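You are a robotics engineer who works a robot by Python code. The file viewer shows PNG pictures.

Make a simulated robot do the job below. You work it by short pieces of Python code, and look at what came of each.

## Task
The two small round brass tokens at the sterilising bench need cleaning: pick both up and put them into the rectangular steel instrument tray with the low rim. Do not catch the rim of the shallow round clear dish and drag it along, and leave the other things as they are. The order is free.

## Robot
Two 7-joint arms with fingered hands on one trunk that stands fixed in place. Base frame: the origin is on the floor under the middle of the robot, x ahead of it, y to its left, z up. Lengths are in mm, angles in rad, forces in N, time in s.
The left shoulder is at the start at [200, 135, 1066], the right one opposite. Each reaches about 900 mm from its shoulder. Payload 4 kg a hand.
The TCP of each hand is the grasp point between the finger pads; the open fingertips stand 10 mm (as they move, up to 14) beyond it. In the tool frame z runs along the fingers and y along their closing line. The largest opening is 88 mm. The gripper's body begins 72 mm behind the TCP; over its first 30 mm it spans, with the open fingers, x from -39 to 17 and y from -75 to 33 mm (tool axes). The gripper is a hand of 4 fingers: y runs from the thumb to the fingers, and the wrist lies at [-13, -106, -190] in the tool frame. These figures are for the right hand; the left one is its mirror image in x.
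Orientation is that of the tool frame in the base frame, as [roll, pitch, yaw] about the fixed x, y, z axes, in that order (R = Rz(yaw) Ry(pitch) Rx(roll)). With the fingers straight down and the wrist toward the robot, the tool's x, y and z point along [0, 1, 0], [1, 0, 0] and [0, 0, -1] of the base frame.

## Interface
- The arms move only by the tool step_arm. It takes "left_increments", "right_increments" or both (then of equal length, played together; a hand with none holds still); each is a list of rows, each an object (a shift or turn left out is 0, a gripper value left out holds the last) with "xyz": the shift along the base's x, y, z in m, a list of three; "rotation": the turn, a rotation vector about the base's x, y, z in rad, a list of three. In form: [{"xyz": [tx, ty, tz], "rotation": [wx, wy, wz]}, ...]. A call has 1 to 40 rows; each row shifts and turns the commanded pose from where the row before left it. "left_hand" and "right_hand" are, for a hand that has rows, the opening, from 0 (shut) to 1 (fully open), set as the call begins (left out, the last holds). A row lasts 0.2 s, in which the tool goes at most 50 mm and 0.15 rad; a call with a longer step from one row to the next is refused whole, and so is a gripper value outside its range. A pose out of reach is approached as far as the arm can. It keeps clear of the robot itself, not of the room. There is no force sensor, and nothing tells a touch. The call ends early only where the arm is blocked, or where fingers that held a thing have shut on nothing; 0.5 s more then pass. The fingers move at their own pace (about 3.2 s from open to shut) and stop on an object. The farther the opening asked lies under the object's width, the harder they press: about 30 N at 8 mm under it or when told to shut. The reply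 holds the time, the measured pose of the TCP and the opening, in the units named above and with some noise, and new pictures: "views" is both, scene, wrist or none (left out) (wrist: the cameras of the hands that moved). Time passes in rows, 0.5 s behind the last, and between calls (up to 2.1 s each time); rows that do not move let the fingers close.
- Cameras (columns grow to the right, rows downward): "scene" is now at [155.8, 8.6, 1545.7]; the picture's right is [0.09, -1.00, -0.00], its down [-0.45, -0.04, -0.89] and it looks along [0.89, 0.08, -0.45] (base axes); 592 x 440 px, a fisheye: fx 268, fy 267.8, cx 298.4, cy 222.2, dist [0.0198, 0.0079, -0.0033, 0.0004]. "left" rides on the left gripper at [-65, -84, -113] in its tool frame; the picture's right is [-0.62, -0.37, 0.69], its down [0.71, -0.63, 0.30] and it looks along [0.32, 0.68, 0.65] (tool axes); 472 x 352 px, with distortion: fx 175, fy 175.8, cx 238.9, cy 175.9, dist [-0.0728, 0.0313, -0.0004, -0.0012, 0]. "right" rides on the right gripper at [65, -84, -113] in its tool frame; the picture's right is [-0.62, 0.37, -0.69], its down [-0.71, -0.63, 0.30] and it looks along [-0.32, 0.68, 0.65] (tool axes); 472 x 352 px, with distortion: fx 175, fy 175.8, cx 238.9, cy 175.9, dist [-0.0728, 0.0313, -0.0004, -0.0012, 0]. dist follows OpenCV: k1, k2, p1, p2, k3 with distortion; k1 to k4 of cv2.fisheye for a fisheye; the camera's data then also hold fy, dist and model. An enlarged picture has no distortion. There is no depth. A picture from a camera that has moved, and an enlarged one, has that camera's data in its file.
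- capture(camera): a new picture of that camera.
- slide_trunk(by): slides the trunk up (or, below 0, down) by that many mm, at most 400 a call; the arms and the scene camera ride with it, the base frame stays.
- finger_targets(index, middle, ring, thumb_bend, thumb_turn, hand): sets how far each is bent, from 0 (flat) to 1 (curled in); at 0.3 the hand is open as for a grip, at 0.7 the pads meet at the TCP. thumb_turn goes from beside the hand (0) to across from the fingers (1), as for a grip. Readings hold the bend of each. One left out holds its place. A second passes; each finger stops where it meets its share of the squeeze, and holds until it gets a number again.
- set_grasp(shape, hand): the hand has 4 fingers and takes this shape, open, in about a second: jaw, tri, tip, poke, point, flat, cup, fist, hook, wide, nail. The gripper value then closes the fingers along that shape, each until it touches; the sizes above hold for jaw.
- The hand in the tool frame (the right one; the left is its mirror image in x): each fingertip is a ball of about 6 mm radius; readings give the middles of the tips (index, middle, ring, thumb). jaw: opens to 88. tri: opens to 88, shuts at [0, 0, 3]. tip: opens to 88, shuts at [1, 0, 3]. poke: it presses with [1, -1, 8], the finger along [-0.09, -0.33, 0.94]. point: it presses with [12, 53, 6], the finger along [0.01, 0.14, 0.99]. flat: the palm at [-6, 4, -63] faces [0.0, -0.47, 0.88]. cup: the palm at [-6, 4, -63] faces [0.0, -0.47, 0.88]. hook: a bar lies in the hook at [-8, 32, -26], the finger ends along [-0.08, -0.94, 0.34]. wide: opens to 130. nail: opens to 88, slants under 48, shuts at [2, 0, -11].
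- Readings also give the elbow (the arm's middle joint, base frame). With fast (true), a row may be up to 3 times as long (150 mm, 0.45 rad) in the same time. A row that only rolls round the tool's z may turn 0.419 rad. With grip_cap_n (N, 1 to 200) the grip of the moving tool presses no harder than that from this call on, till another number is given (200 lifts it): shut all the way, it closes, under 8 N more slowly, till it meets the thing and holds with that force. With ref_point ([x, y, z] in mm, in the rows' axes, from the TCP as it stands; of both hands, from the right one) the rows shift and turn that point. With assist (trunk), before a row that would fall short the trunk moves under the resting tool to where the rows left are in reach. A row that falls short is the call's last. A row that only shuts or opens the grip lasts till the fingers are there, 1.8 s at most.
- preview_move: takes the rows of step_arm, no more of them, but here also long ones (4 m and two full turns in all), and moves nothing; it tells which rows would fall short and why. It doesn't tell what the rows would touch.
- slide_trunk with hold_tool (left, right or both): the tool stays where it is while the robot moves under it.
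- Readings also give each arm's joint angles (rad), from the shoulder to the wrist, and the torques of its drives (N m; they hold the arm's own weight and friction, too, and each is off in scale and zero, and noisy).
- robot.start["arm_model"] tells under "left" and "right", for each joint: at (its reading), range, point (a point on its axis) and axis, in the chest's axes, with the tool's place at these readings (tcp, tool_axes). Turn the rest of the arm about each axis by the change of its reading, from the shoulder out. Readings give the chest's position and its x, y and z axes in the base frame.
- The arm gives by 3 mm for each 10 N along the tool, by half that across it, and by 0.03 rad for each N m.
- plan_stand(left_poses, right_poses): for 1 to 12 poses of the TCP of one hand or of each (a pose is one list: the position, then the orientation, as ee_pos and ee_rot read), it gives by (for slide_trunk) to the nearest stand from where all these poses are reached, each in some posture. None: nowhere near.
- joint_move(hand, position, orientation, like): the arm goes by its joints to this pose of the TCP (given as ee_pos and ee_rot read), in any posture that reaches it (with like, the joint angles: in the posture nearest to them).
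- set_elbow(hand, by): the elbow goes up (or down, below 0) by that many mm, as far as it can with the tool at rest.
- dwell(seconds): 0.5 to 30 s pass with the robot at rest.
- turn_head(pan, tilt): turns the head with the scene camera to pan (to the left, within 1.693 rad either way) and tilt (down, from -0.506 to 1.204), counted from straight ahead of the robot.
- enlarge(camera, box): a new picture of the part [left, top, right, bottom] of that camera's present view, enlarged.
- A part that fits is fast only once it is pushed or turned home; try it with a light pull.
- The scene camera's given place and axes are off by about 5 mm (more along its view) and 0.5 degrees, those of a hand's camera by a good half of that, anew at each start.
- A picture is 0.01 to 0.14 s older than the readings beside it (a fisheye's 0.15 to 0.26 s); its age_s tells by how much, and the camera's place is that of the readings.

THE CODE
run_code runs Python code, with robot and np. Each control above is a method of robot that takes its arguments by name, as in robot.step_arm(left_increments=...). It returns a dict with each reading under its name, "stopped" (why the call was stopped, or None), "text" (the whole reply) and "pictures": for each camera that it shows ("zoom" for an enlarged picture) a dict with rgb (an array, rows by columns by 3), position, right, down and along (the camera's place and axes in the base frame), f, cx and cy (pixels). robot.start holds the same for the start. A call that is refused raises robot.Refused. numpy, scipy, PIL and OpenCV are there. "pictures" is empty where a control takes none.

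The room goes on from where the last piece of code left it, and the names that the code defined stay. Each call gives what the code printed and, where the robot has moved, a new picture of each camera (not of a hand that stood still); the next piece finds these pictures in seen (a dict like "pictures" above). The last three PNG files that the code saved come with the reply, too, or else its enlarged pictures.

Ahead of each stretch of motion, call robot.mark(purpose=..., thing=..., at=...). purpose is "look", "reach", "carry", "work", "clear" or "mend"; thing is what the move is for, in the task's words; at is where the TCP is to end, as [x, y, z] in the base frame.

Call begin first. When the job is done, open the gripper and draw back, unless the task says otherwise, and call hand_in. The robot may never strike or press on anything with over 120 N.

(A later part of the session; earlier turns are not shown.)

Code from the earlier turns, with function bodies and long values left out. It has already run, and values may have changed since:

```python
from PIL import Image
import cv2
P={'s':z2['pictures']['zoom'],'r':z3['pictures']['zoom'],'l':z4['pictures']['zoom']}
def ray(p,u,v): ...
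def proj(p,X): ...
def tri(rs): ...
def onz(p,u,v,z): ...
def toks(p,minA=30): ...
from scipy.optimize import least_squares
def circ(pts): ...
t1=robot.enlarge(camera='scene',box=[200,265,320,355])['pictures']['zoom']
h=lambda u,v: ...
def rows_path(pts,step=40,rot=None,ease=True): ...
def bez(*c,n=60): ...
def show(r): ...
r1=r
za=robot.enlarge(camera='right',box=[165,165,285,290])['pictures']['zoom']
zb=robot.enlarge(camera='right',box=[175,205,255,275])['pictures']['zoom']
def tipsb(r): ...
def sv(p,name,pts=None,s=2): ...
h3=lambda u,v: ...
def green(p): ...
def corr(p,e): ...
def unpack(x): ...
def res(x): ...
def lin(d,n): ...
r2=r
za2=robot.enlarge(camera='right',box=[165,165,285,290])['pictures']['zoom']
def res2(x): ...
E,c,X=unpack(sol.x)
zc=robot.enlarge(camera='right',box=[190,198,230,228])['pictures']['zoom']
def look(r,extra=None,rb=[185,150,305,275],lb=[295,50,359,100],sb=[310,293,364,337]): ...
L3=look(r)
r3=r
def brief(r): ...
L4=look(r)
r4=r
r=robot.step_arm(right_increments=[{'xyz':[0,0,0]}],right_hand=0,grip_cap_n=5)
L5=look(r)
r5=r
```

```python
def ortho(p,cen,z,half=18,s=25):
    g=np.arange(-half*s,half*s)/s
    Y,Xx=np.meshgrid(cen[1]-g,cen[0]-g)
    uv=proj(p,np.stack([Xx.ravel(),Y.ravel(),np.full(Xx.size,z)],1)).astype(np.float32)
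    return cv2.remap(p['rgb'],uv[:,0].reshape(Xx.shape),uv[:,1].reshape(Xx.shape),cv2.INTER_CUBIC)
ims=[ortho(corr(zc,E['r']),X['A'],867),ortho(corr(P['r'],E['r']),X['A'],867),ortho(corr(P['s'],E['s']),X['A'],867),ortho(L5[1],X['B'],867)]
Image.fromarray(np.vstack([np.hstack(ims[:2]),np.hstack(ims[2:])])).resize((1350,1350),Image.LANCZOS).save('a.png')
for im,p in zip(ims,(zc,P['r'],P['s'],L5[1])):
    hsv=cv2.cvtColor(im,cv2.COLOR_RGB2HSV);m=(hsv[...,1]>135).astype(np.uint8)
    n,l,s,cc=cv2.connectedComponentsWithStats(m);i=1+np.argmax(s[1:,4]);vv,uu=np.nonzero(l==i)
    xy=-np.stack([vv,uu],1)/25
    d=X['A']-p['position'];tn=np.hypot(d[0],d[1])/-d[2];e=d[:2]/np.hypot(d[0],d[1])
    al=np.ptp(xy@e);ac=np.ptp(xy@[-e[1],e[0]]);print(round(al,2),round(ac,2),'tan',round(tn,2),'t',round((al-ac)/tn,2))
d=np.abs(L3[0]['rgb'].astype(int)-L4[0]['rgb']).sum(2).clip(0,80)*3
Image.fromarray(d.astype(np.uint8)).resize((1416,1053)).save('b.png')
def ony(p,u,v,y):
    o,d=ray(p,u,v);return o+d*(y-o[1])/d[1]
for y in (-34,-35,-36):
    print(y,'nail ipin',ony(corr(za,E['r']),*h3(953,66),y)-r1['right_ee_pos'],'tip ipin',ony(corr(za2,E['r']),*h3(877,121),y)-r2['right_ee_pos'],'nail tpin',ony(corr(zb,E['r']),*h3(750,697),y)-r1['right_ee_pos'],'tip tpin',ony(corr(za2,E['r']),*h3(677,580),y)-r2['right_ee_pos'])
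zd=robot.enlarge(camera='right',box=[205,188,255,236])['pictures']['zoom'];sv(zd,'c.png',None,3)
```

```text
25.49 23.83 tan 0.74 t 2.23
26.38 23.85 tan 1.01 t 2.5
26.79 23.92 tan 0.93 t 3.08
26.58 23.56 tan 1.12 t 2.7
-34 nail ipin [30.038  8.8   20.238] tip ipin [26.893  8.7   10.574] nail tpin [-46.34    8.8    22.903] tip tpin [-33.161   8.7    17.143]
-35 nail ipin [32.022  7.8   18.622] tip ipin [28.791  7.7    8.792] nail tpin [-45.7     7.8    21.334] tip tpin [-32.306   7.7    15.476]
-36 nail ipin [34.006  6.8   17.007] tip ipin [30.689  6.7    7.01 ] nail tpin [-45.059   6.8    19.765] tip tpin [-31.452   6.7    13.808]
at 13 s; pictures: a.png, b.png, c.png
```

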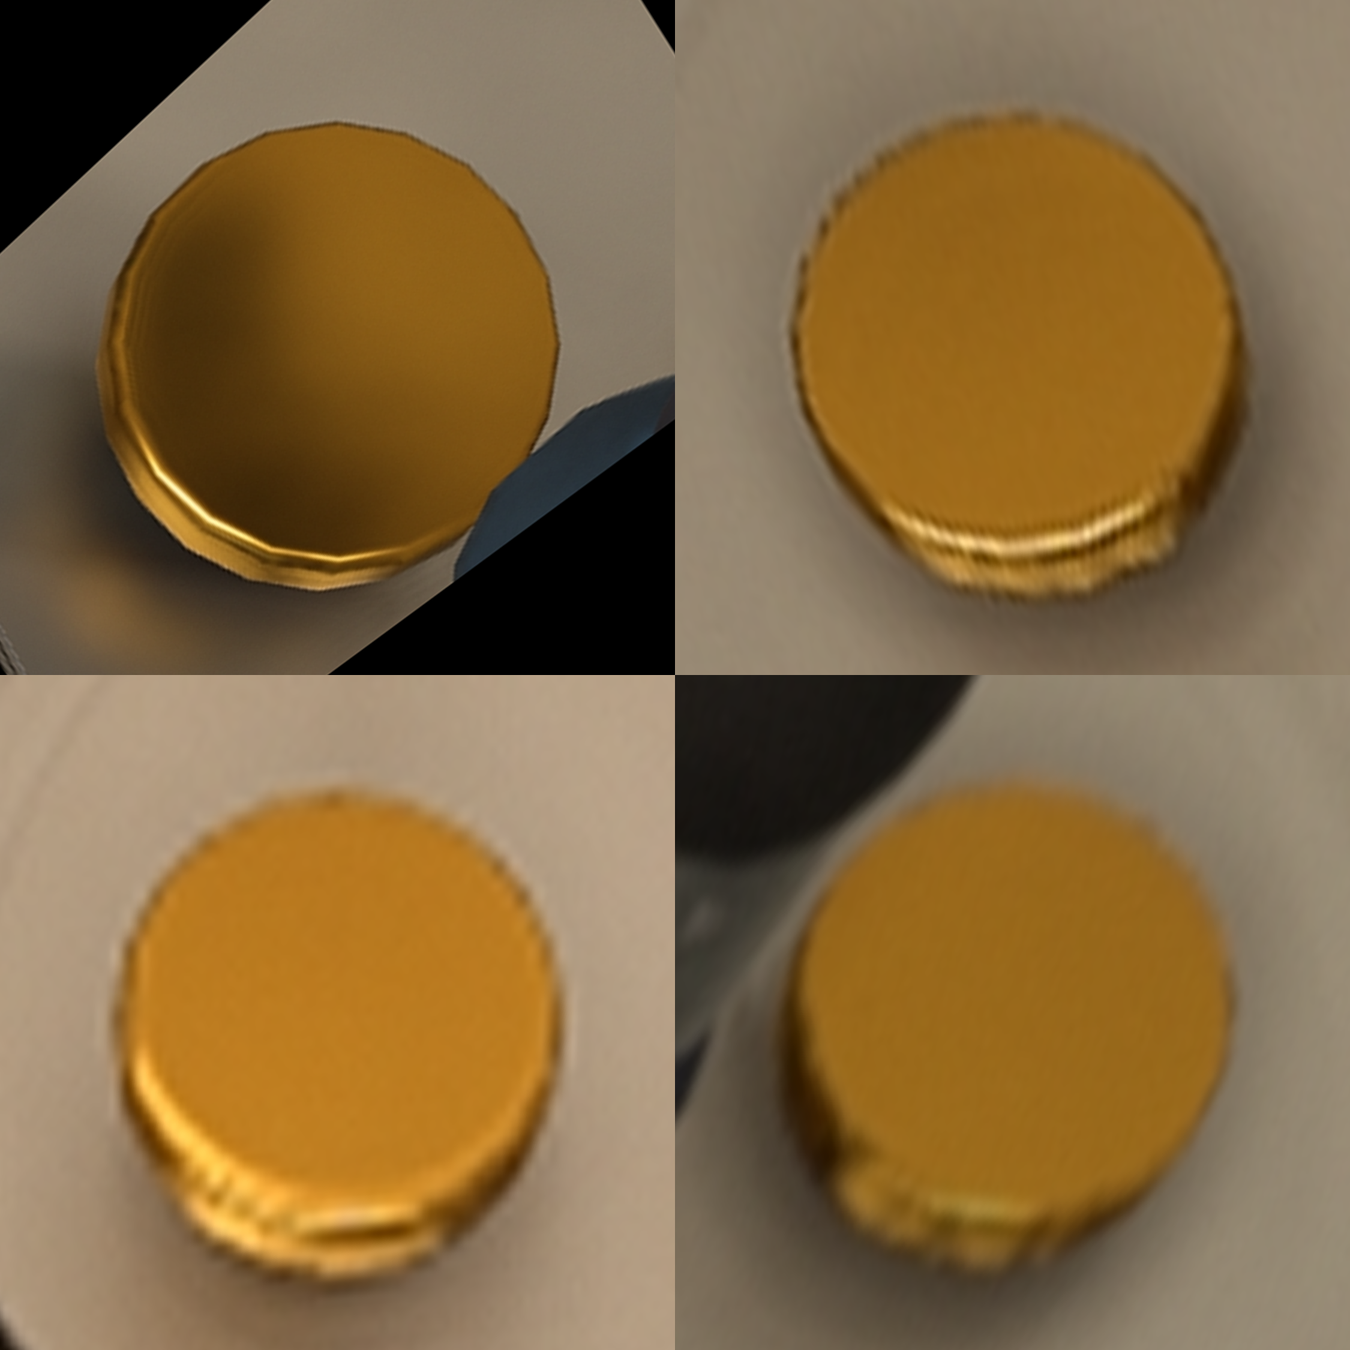

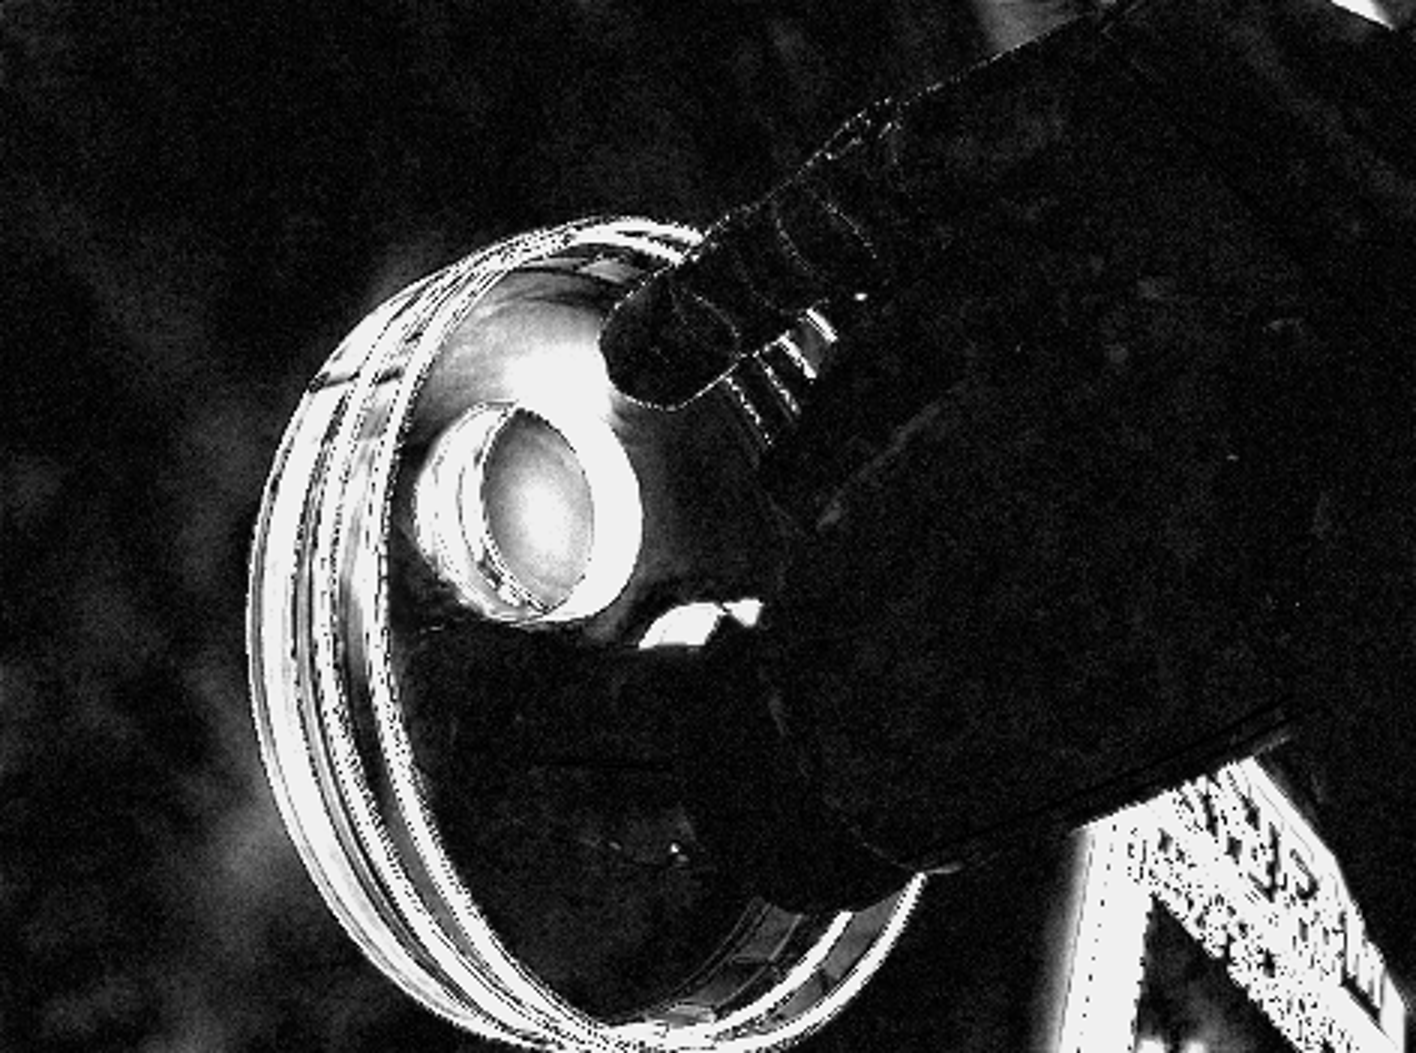

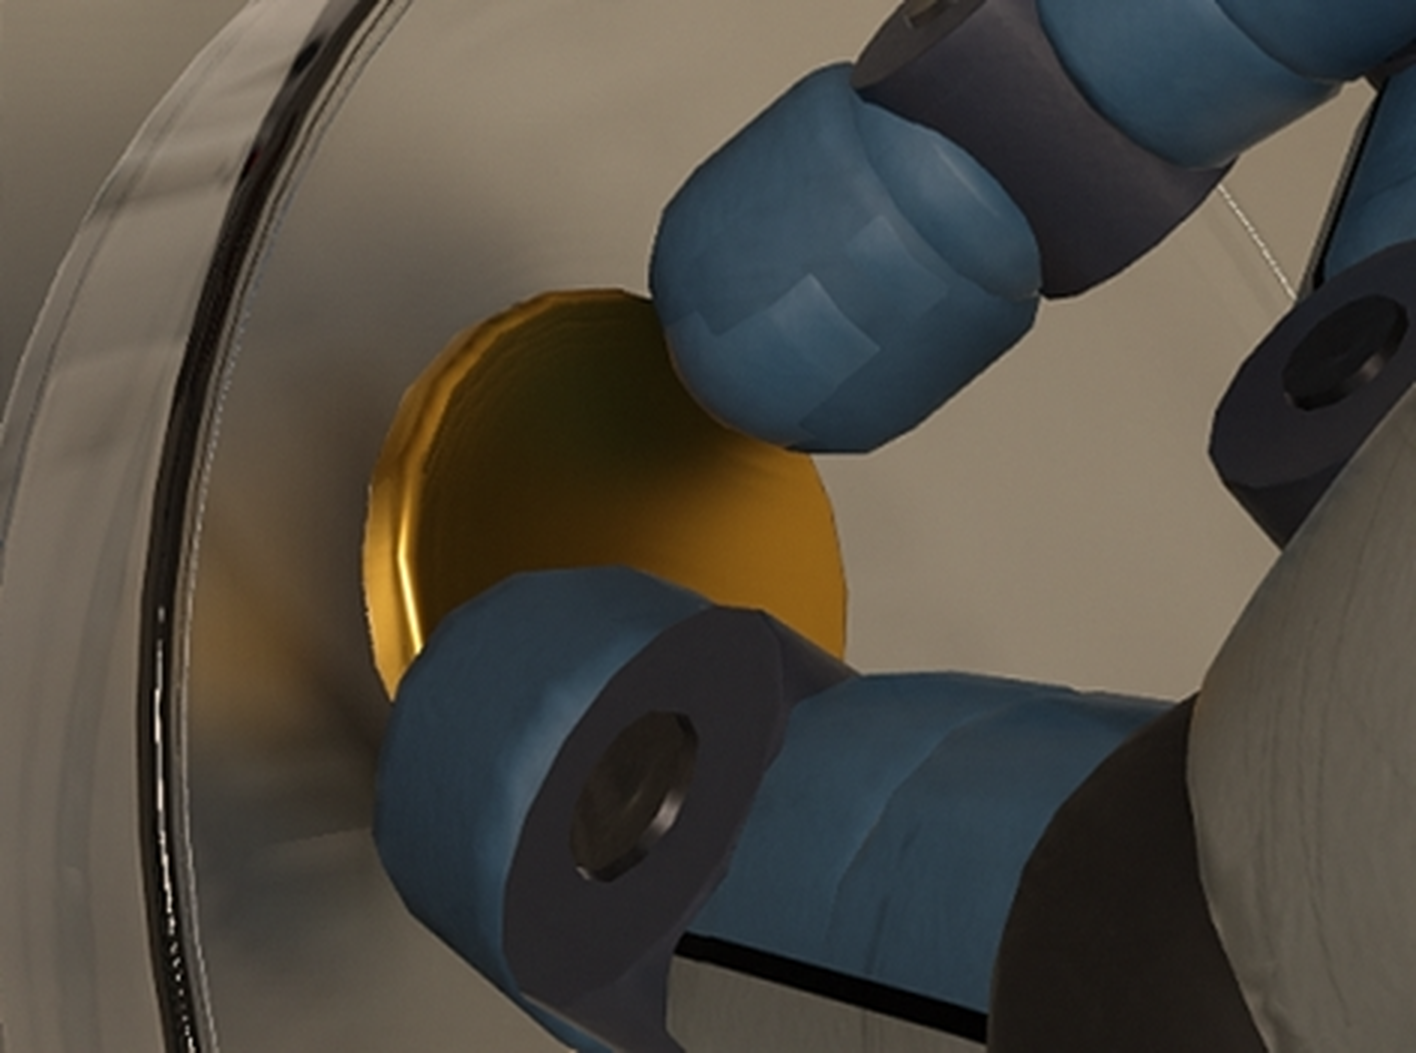

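```python
for nm,L,rr,tp_,ip,tl,il,ts in (('L3',L3,r3,(506,709),(711,243),(694,641),None,None),('L4',L4,r4,(506,709),(711,243),(707,688),(390,600),None),('L5',L5,r5,(551,615),(676,311),(648,669),(444,626),None)):
    a=tri([ray(L[0],*h3(*tp_)),ray(L[1],*h3(*tl))])
    print(nm,rr['right_ee_pos'],'cam',L[0]['position'],'tpin',a)
    o=L[0]['position']
    print('   rel cam: tpin',ony(L[0],*h3(*tp_),o[1]-58.6)-o,'ipin',ony(L[0],*h3(*ip),o[1]-58.6)-o)
def tokfit(p,pts,z=867,R=11.9):
    Q=np.array([onz(p,*uv,z) for uv in pts])[:,:2]
    return least_squares(lambda q:np.linalg.norm(Q-q,axis=1)-R,Q.mean(0)).x
print(tokfit(corr(zd,E['r']),[h3(*uv) for uv in [(470,325),(555,291),(630,290),(822,480),(845,590),(843,650)]]))
print(tokfit(L4[0],[h3(*uv) for uv in [(495,413),(545,396),(600,417),(632,465),(642,515),(625,580)]]))
f1=robot.enlarge(camera='scene',box=[196,325,226,355])['pictures']['zoom']
f2=robot.enlarge(camera='scene',box=[208,285,238,315])['pictures']['zoom']
f3=robot.enlarge(camera='left',box=[240,235,295,285])['pictures']['zoom']
f4=robot.enlarge(camera='left',box=[195,150,250,200])['pictures']['zoom']
Image.fromarray(np.hstack([f1['rgb'],f2['rgb']])).save('a.png')
sv(f3,'b.png',None,2);sv(f4,'c.png',None,2)
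```

```text
L3 [787.7, -42.7, 880.0] cam [704.237  24.155 992.714] tpin (array([753.492, -34.229, 896.801]), [np.float64(0.4), np.float64(0.4)])
   rel cam: tpin [ 49.641 -58.6   -97.054] ipin [ 110.838  -58.6   -103.244]
L4 [788.6, -41.4, 874.6] cam [705.835  25.157 986.717] tpin (array([758.007, -35.772, 885.63 ]), [np.float64(0.1), np.float64(0.1)])
   rel cam: tpin [ 50.148 -58.6   -97.1  ] ipin [ 111.677  -58.6   -103.275]
L5 [788.9, -41.1, 875.0] cam [705.933  25.357 987.219] tpin (array([768.088, -35.645, 885.447]), [np.float64(0.1), np.float64(0.1)])
   rel cam: tpin [ 59.675 -58.6   -97.652] ipin [ 100.506  -58.6   -103.246]
[786.919 -42.01 ]
[790.042 -41.359]
at 13 s; pictures: a.png, b.png, c.png
```

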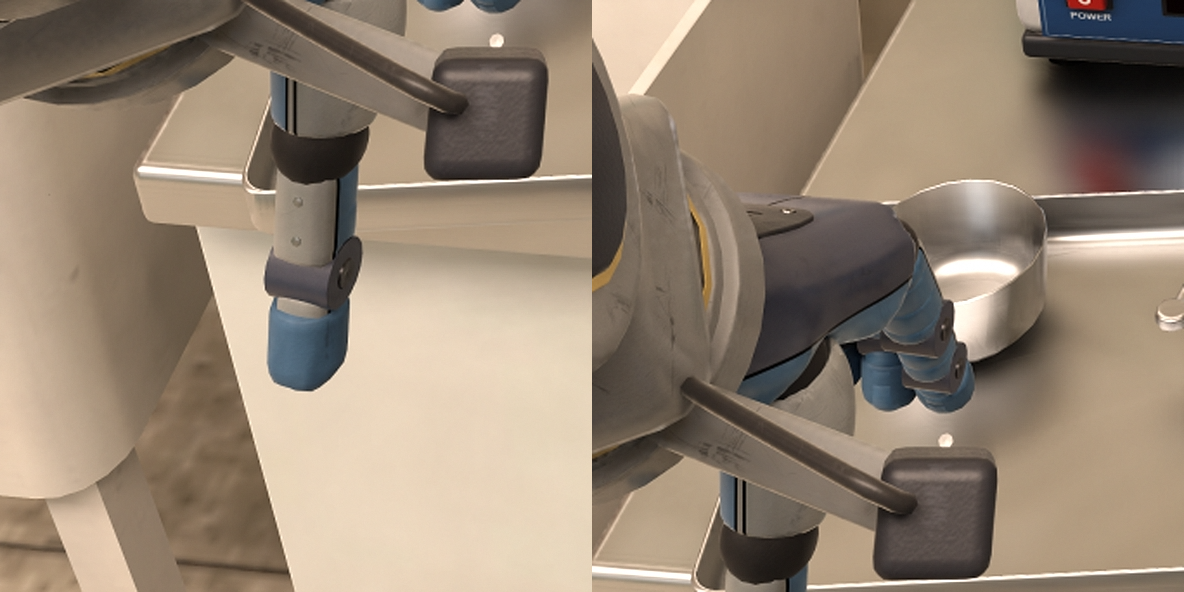

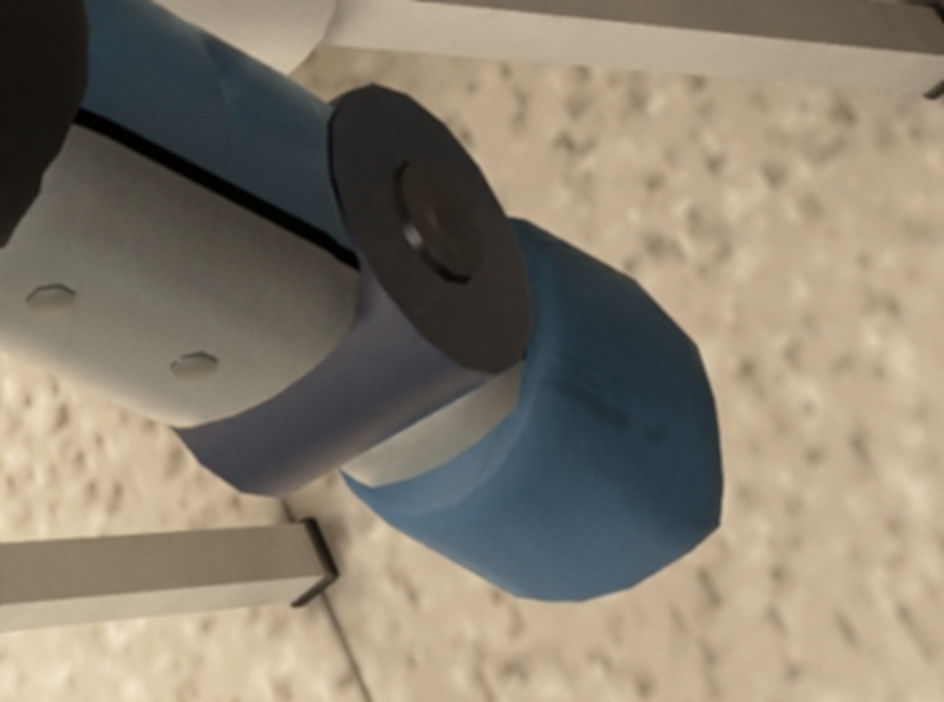

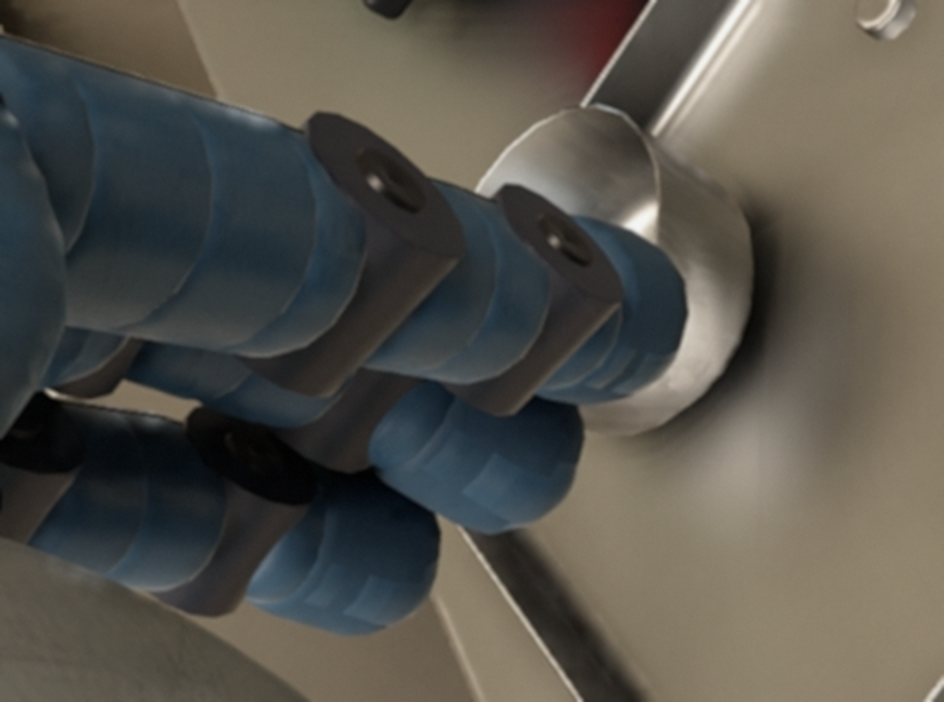

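```python
robot.mark(purpose='carry',thing='first brass token',at=[785,125,876])
r=robot.step_arm(right_increments=[{'xyz':[0,0,d/1000]} for d in (4,7,8,8,8)]);brief(r)
L6=look(r,lb=[288,45,352,95]);r6=r
```

```text
None 14.3 [790.0, -42.8, 907.9] [-3.14, -0.001, 1.568] 15.3 [-0.08, -16.25, -1.05, -5.47, -0.16, -0.36, 0.05] [[1.4, 9.2, 1.2], [-0.6, -11.9, 1.6]]
at 14 s; pictures: scene, right, a.png, b.png, c.png
```

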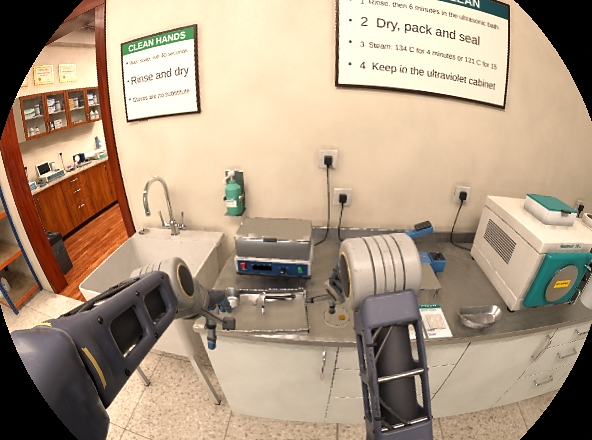

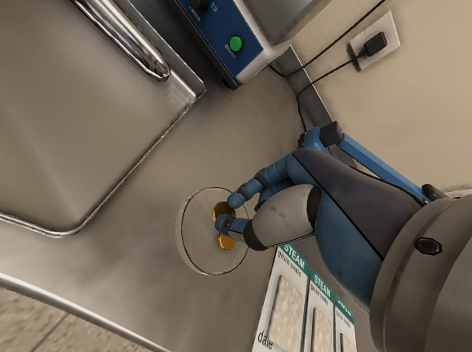

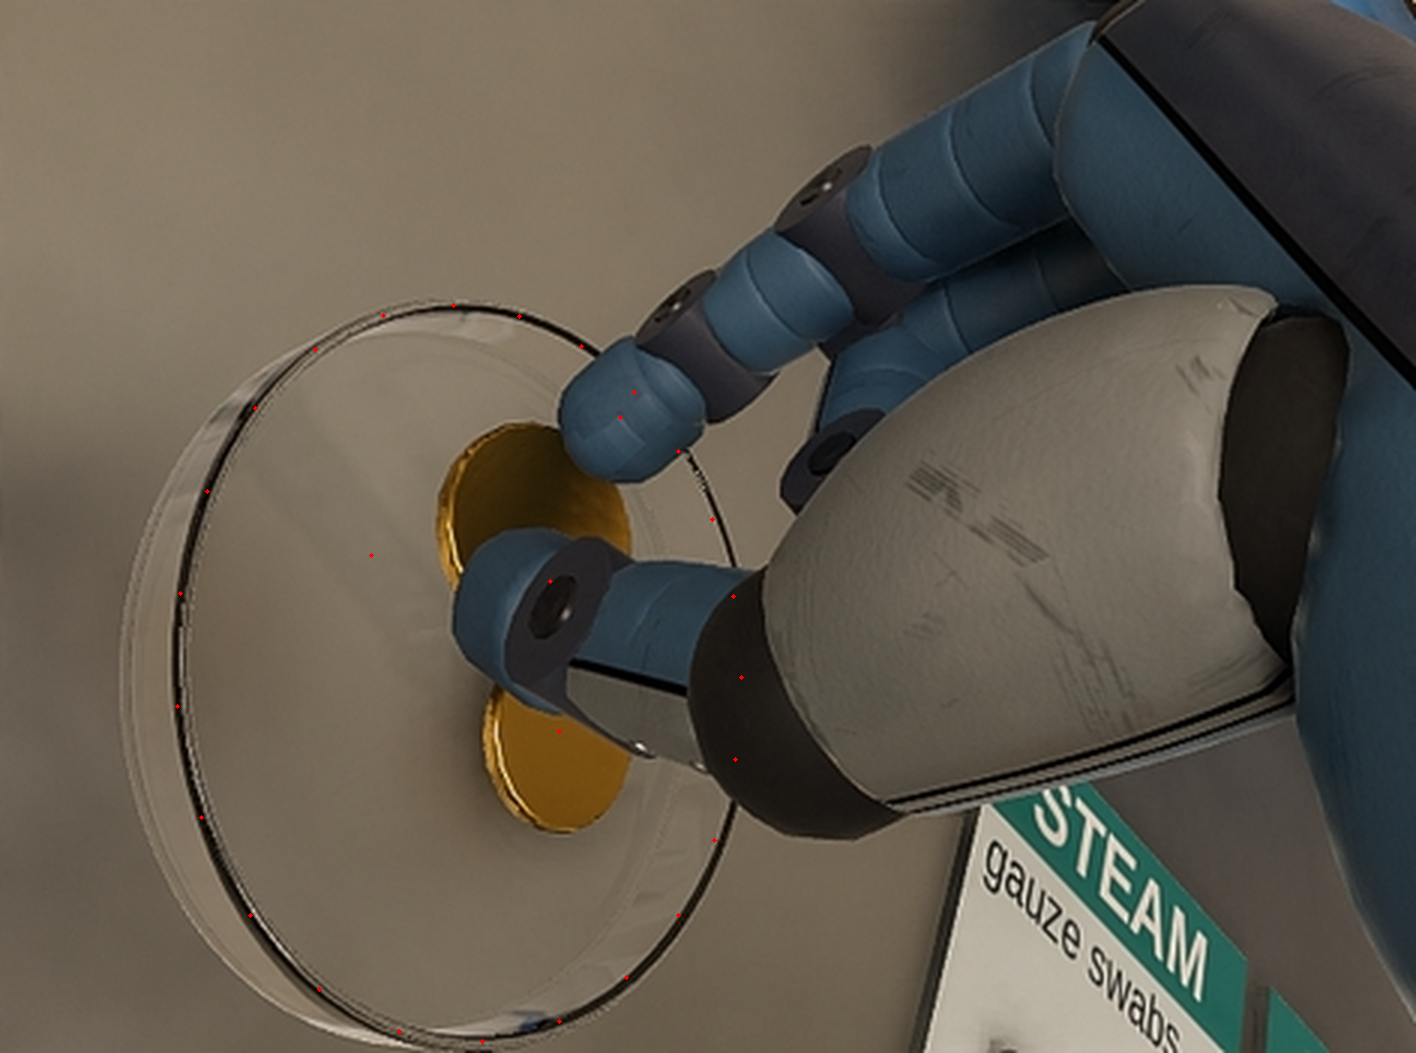

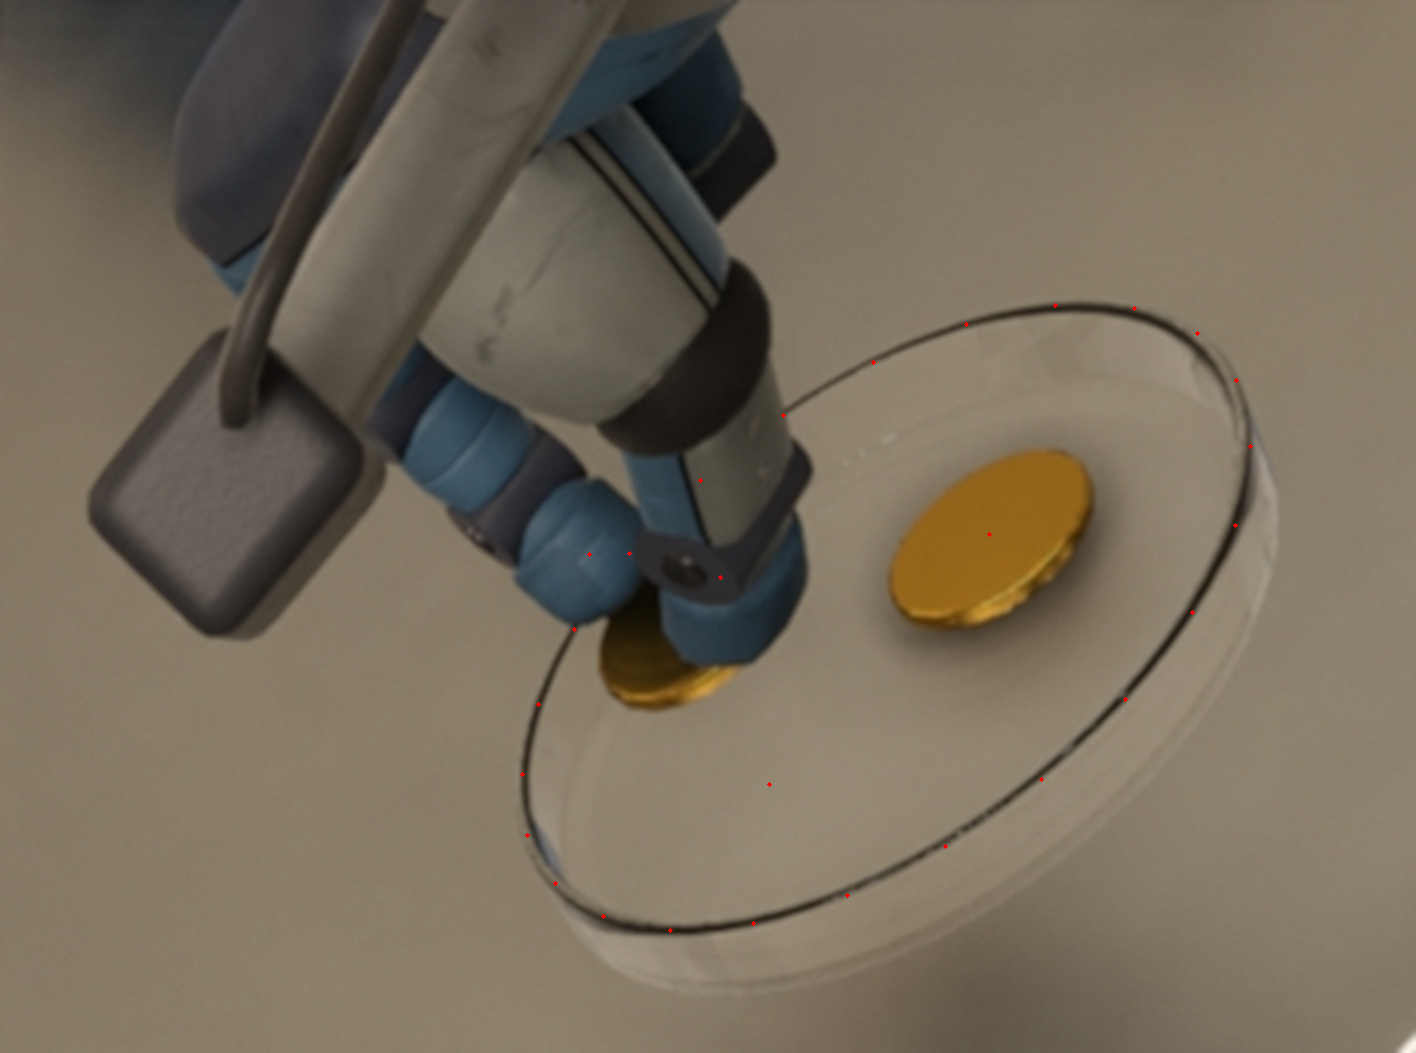

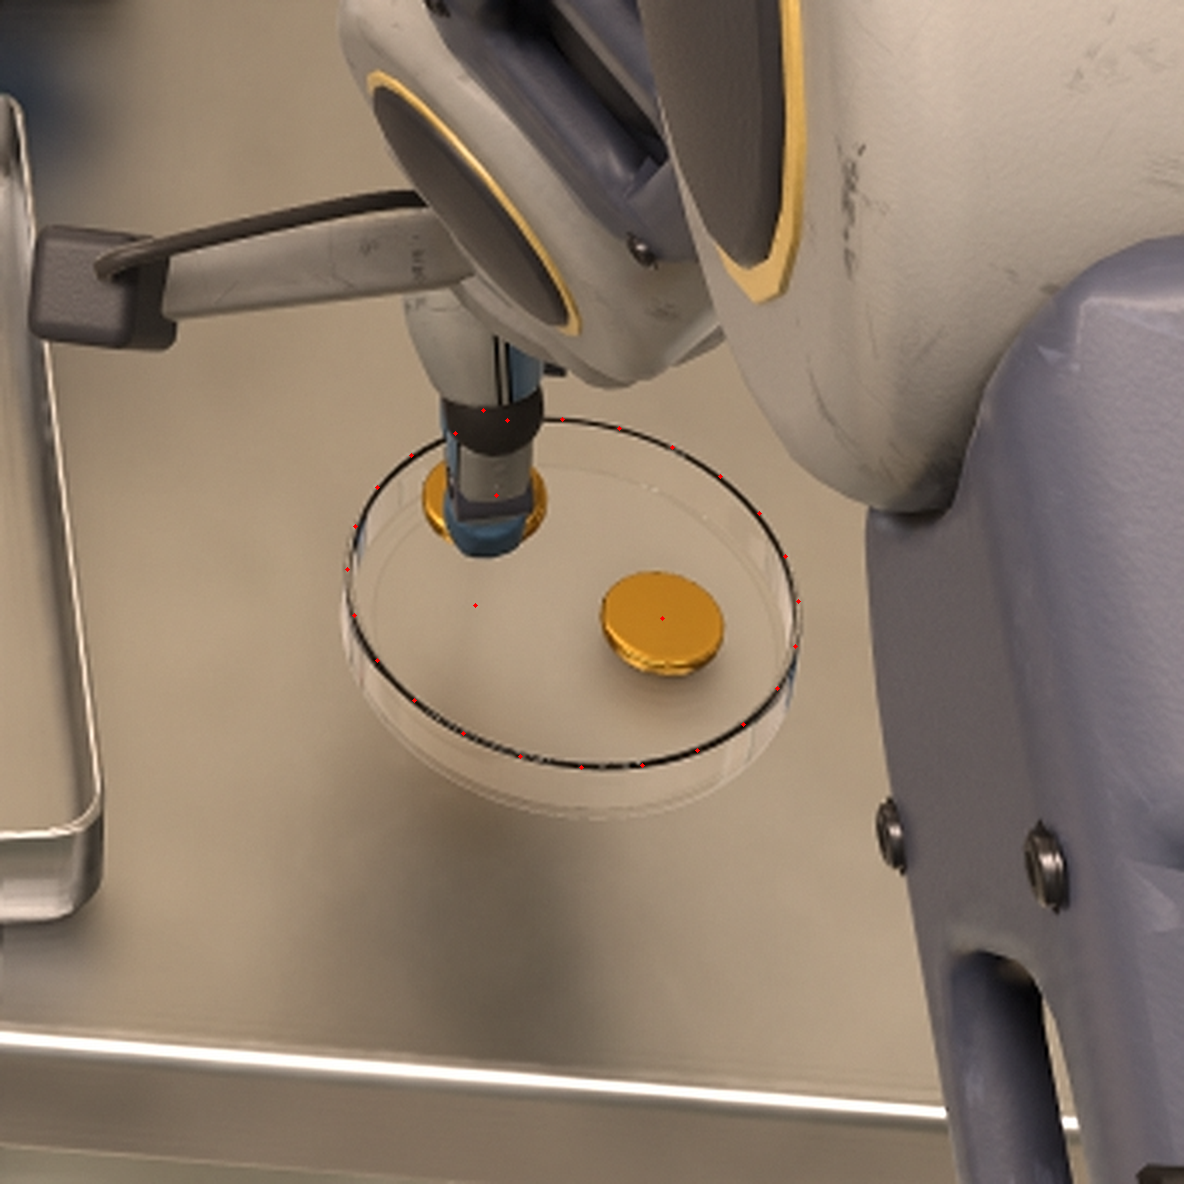

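```python
t1c=corr(t1,E['s'])
for n,(uv,z) in dict(nr=((1074,728),885.5),fr=((1030,338),885.5),tip=((950,405),878),handle=((658,580),866)).items(): print(n,onz(t1c,*h(*uv),z))
p=np.array(r6['right_ee_pos']);g=np.array([782,128,877.])
path=bez(p,p+[0,30,22],[784,110,935],[782,128,925],g)
print([q.round(0) for q in path if 20<q[1]<65])
rows=rows_path(path,step=24);print(len(rows))
print(robot.preview_move(right_increments=rows)['text'])
robot.mark(purpose='carry',thing='first brass token',at=g.tolist())
r=robot.step_arm(right_increments=rows);brief(r);r7=r
def boxat(cam,Xp,w,hh):
    u,v=proj(corr(robot.capture(camera=cam)['pictures'][cam],E[cam[0]]),Xp)[0]
    return [int(u-w/2),int(v-hh/2),int(u+w/2),int(v+hh/2)]
L7=look(r,lb=boxat('left',g,64,50),sb=boxat('scene',g,60,50))
```

```text
nr [712.783  29.783 885.5  ]
fr [904.807  58.529 885.5  ]
tip [871.011  88.259 878.   ]
handle [781.929 188.981 866.   ]
[array([788.,  21., 925.]), array([788.,  26., 925.]), array([787.,  30., 926.]), array([787.,  35., 926.]), array([787.,  39., 926.]), array([787.,  44., 927.]), array([787.,  48., 927.]), array([786.,  53., 927.]), array([786.,  57., 927.]), array([786.,  61., 927.])]
13
every row is in reach
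right fingertips at the last pose, as now bent (base frame): [[791.0, 130.0, 874.0], [778.0, 122.0, 921.0], [776.0, 108.0, 928.0], [769.0, 129.0, 874.0]]
None 17.3 [781.1, 128.4, 876.9] [-3.14, -0.001, 1.57] 15.3 [-0.63, -17.68, -2.82, -5.48, -0.18, -0.35, 0.11] [[1.4, 9.2, 1.2], [-0.6, -11.9, 1.6]]
at 17 s; pictures: scene, right, a.png, b.png, c.png
```

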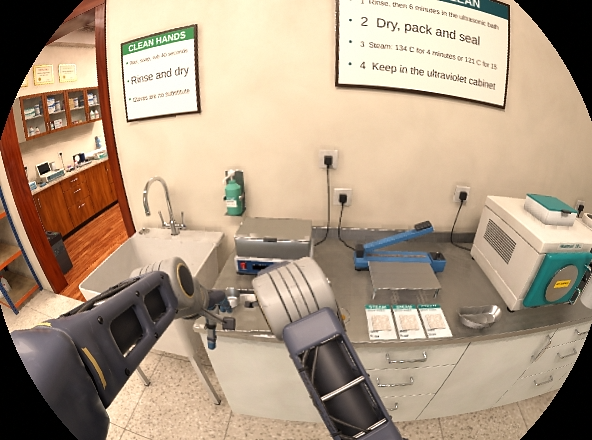

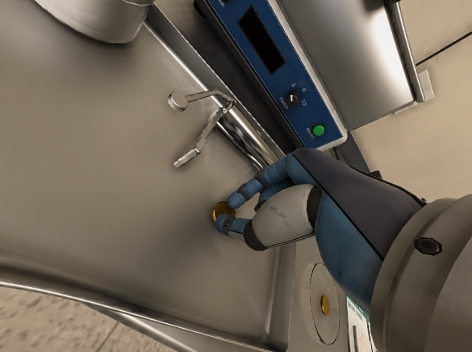

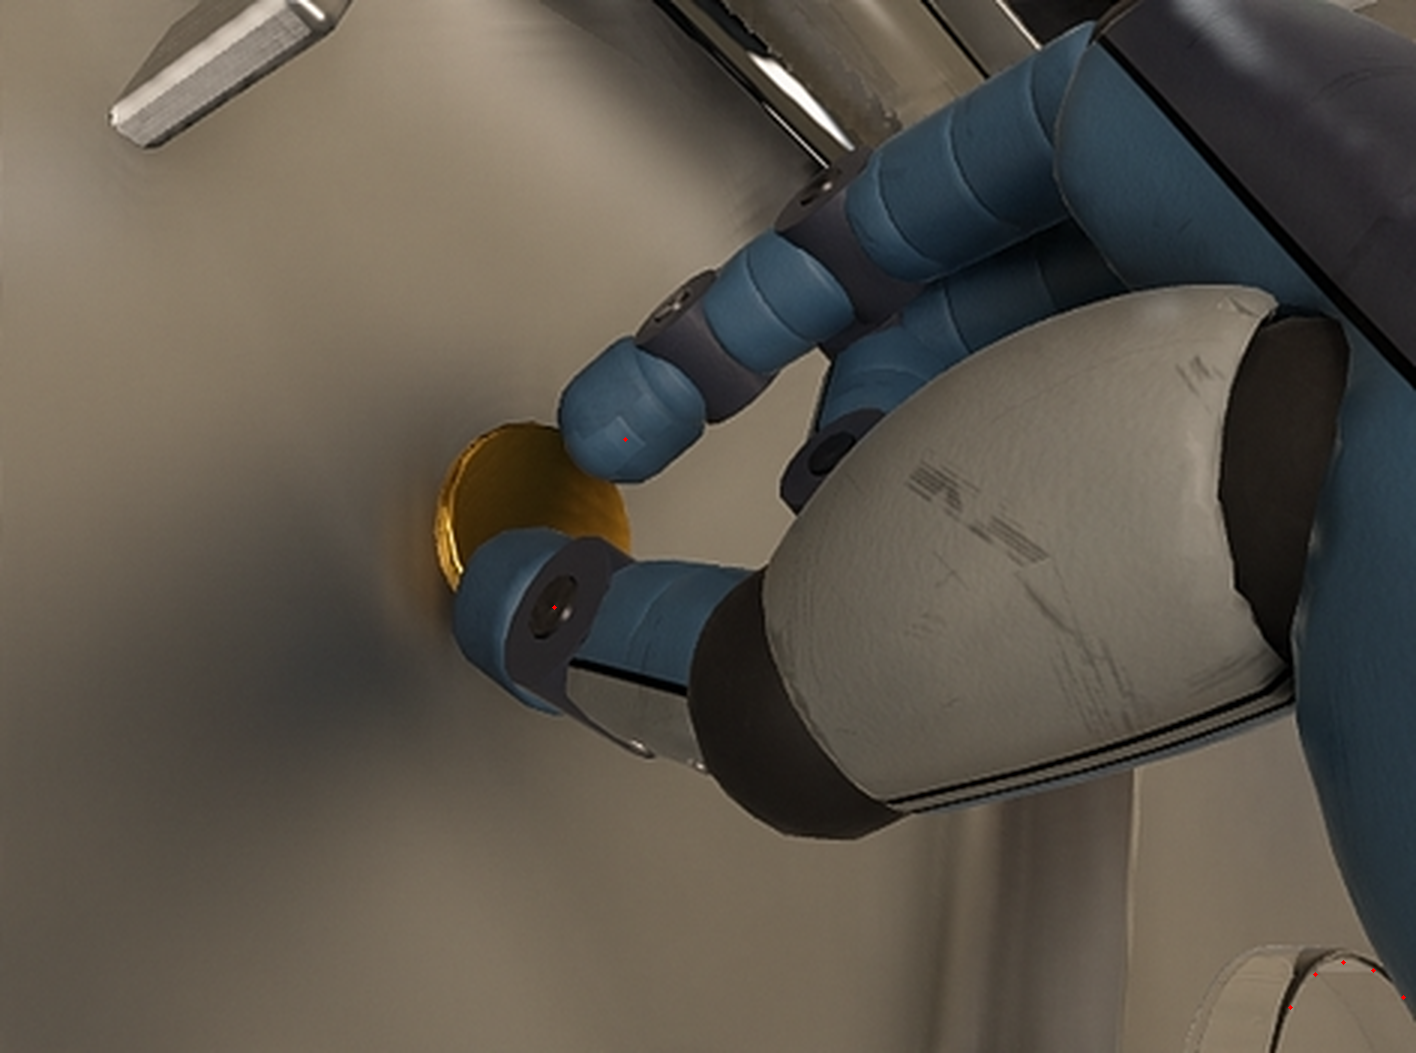

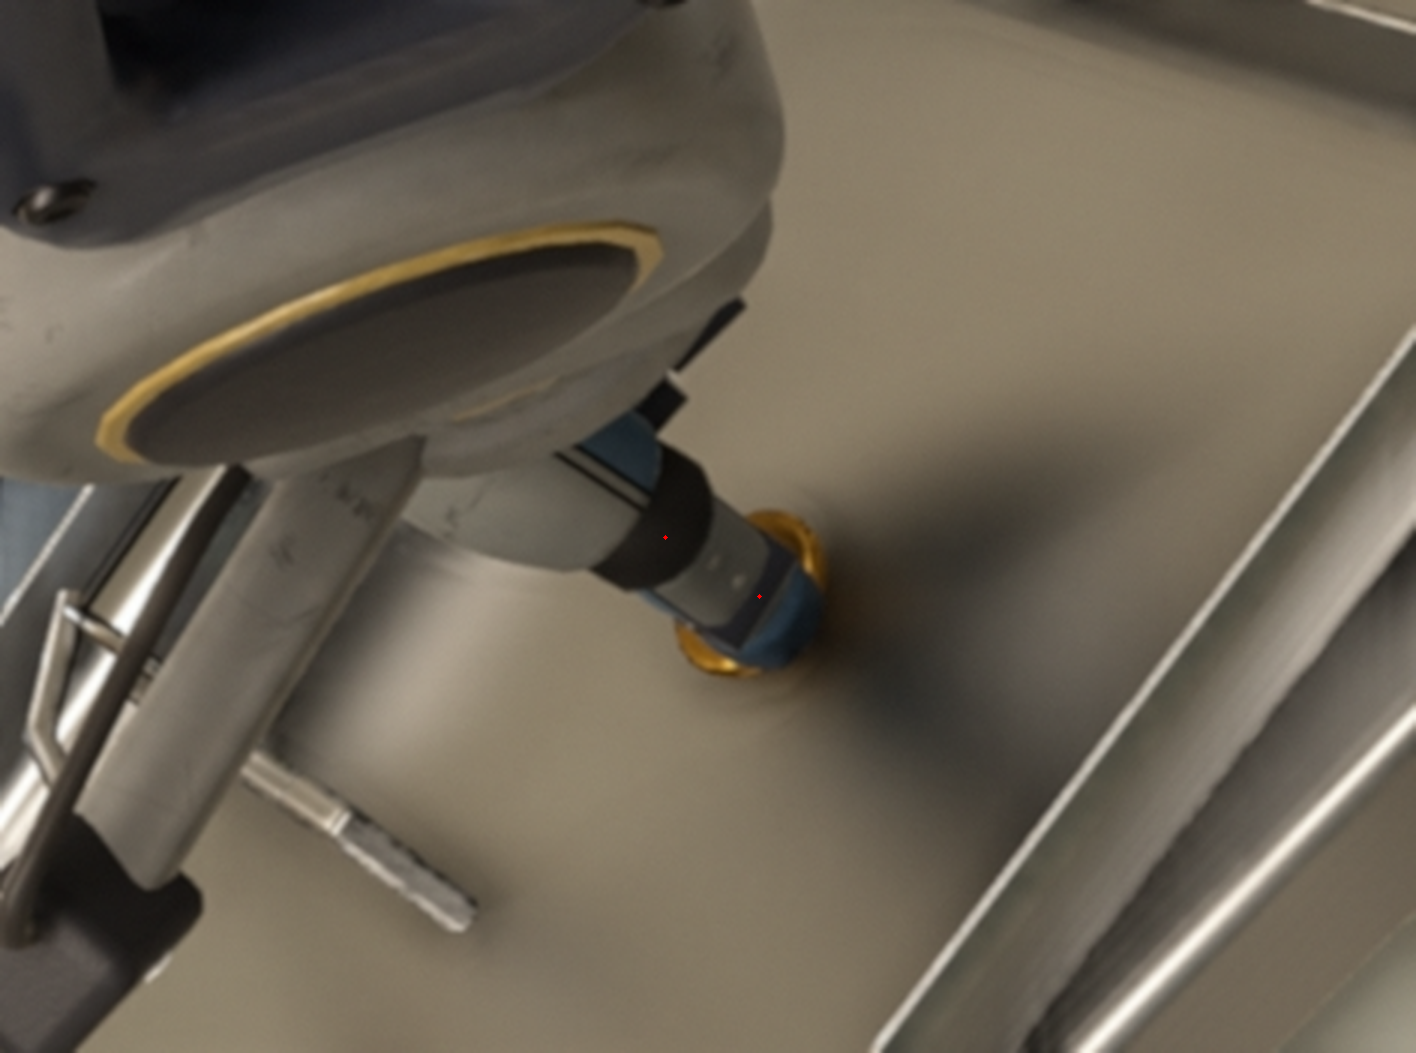

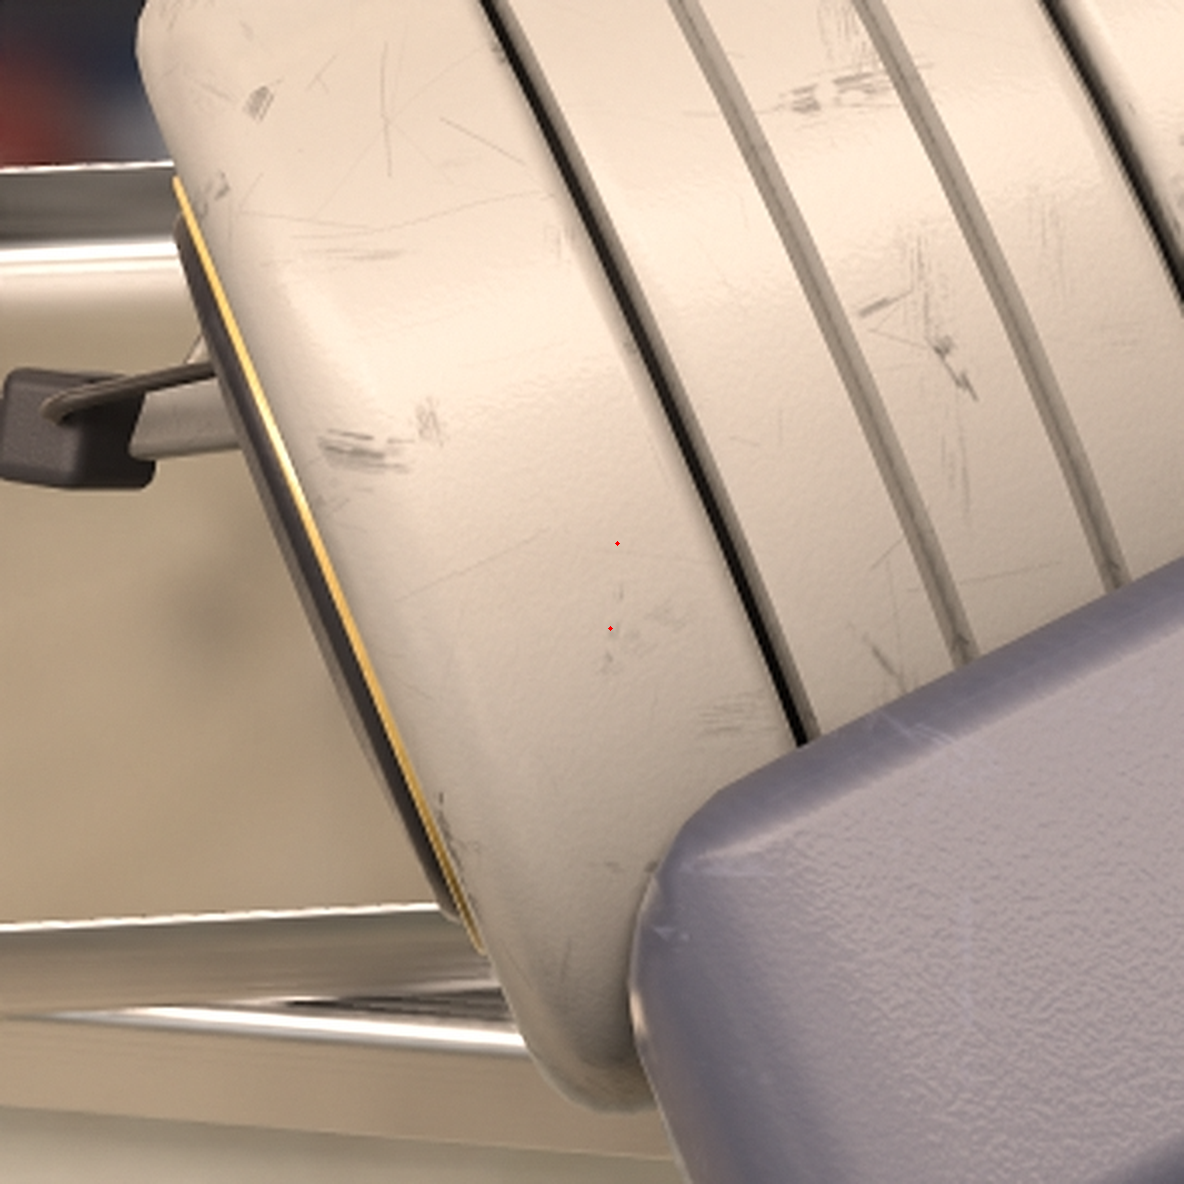

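```python
print('B',tokfit(L6[0],[h3(*uv) for uv in [(630,760),(618,795),(595,822)]]),X['B'])
r=robot.step_arm(right_increments=[{'xyz':[0,0,-.002]}]);brief(r)
robot.mark(purpose='clear',thing='first brass token',at=[781,128,875])
r=robot.step_arm(right_increments=[{'xyz':[0,0,0]}],right_hand=33/88,views='wrist');brief(r)
print(toks(r['pictures']['right']))
assert r['right_width']>28
p=np.array(r['right_ee_pos']);g=np.array([788.8,-78.3,886.])
path=bez(p,p+[0,0,65],[785,30,945],[788.8,-78.3,945],g)
print([q.round(0) for q in path if 20<q[1]<85])
robot.mark(purpose='reach',thing='second brass token',at=[789,-78,874])
r=robot.step_arm(right_increments=rows_path(path,step=34));brief(r);r8=r
L8=look(r,rb=[165,140,285,265])
```

```text
B [787.857 -79.435] [787.354 -78.022 867.256]
None 17.7 [780.4, 131.5, 876.6] [-3.14, -0.001, 1.57] 15.3 [-0.63, -17.7, -2.79, -5.6, -0.17, -0.38, 0.14] [[1.4, 9.2, 1.2], [-0.6, -11.9, 1.6]]
None 18.8 [780.5, 131.6, 876.7] [-3.14, -0.001, 1.57] 33.5 [-0.4, -17.79, -2.55, -5.41, -0.18, -0.26, 0.09] [[0.2, 21.8, 2.9], [-0.5, -22.5, 1.6]]
[(array([230.8, 214.3]), array([228, 206,   6,  18,  71], dtype=int32)), (array([326.2, 305.1]), array([322, 296,   8,  19, 106], dtype=int32))]
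[array([783.,  81., 929.]), array([783.,  77., 930.]), array([783.,  72., 931.]), array([783.,  67., 932.]), array([783.,  62., 933.]), array([784.,  57., 934.]), array([784.,  52., 934.]), array([784.,  46., 935.]), array([784.,  41., 936.]), array([784.,  36., 936.]), array([785.,  31., 936.]), array([785.,  25., 936.])]
None 21.4 [789.9, -80.9, 882.4] [-3.138, -0.001, 1.57] 33.2 [-0.93, -16.68, -1.62, -5.11, -0.02, -0.49, 0.13] [[0.2, 21.8, 2.9], [-0.5, -22.5, 1.6]]
at 21 s; pictures: scene, right, a.png, b.png, c.png
```

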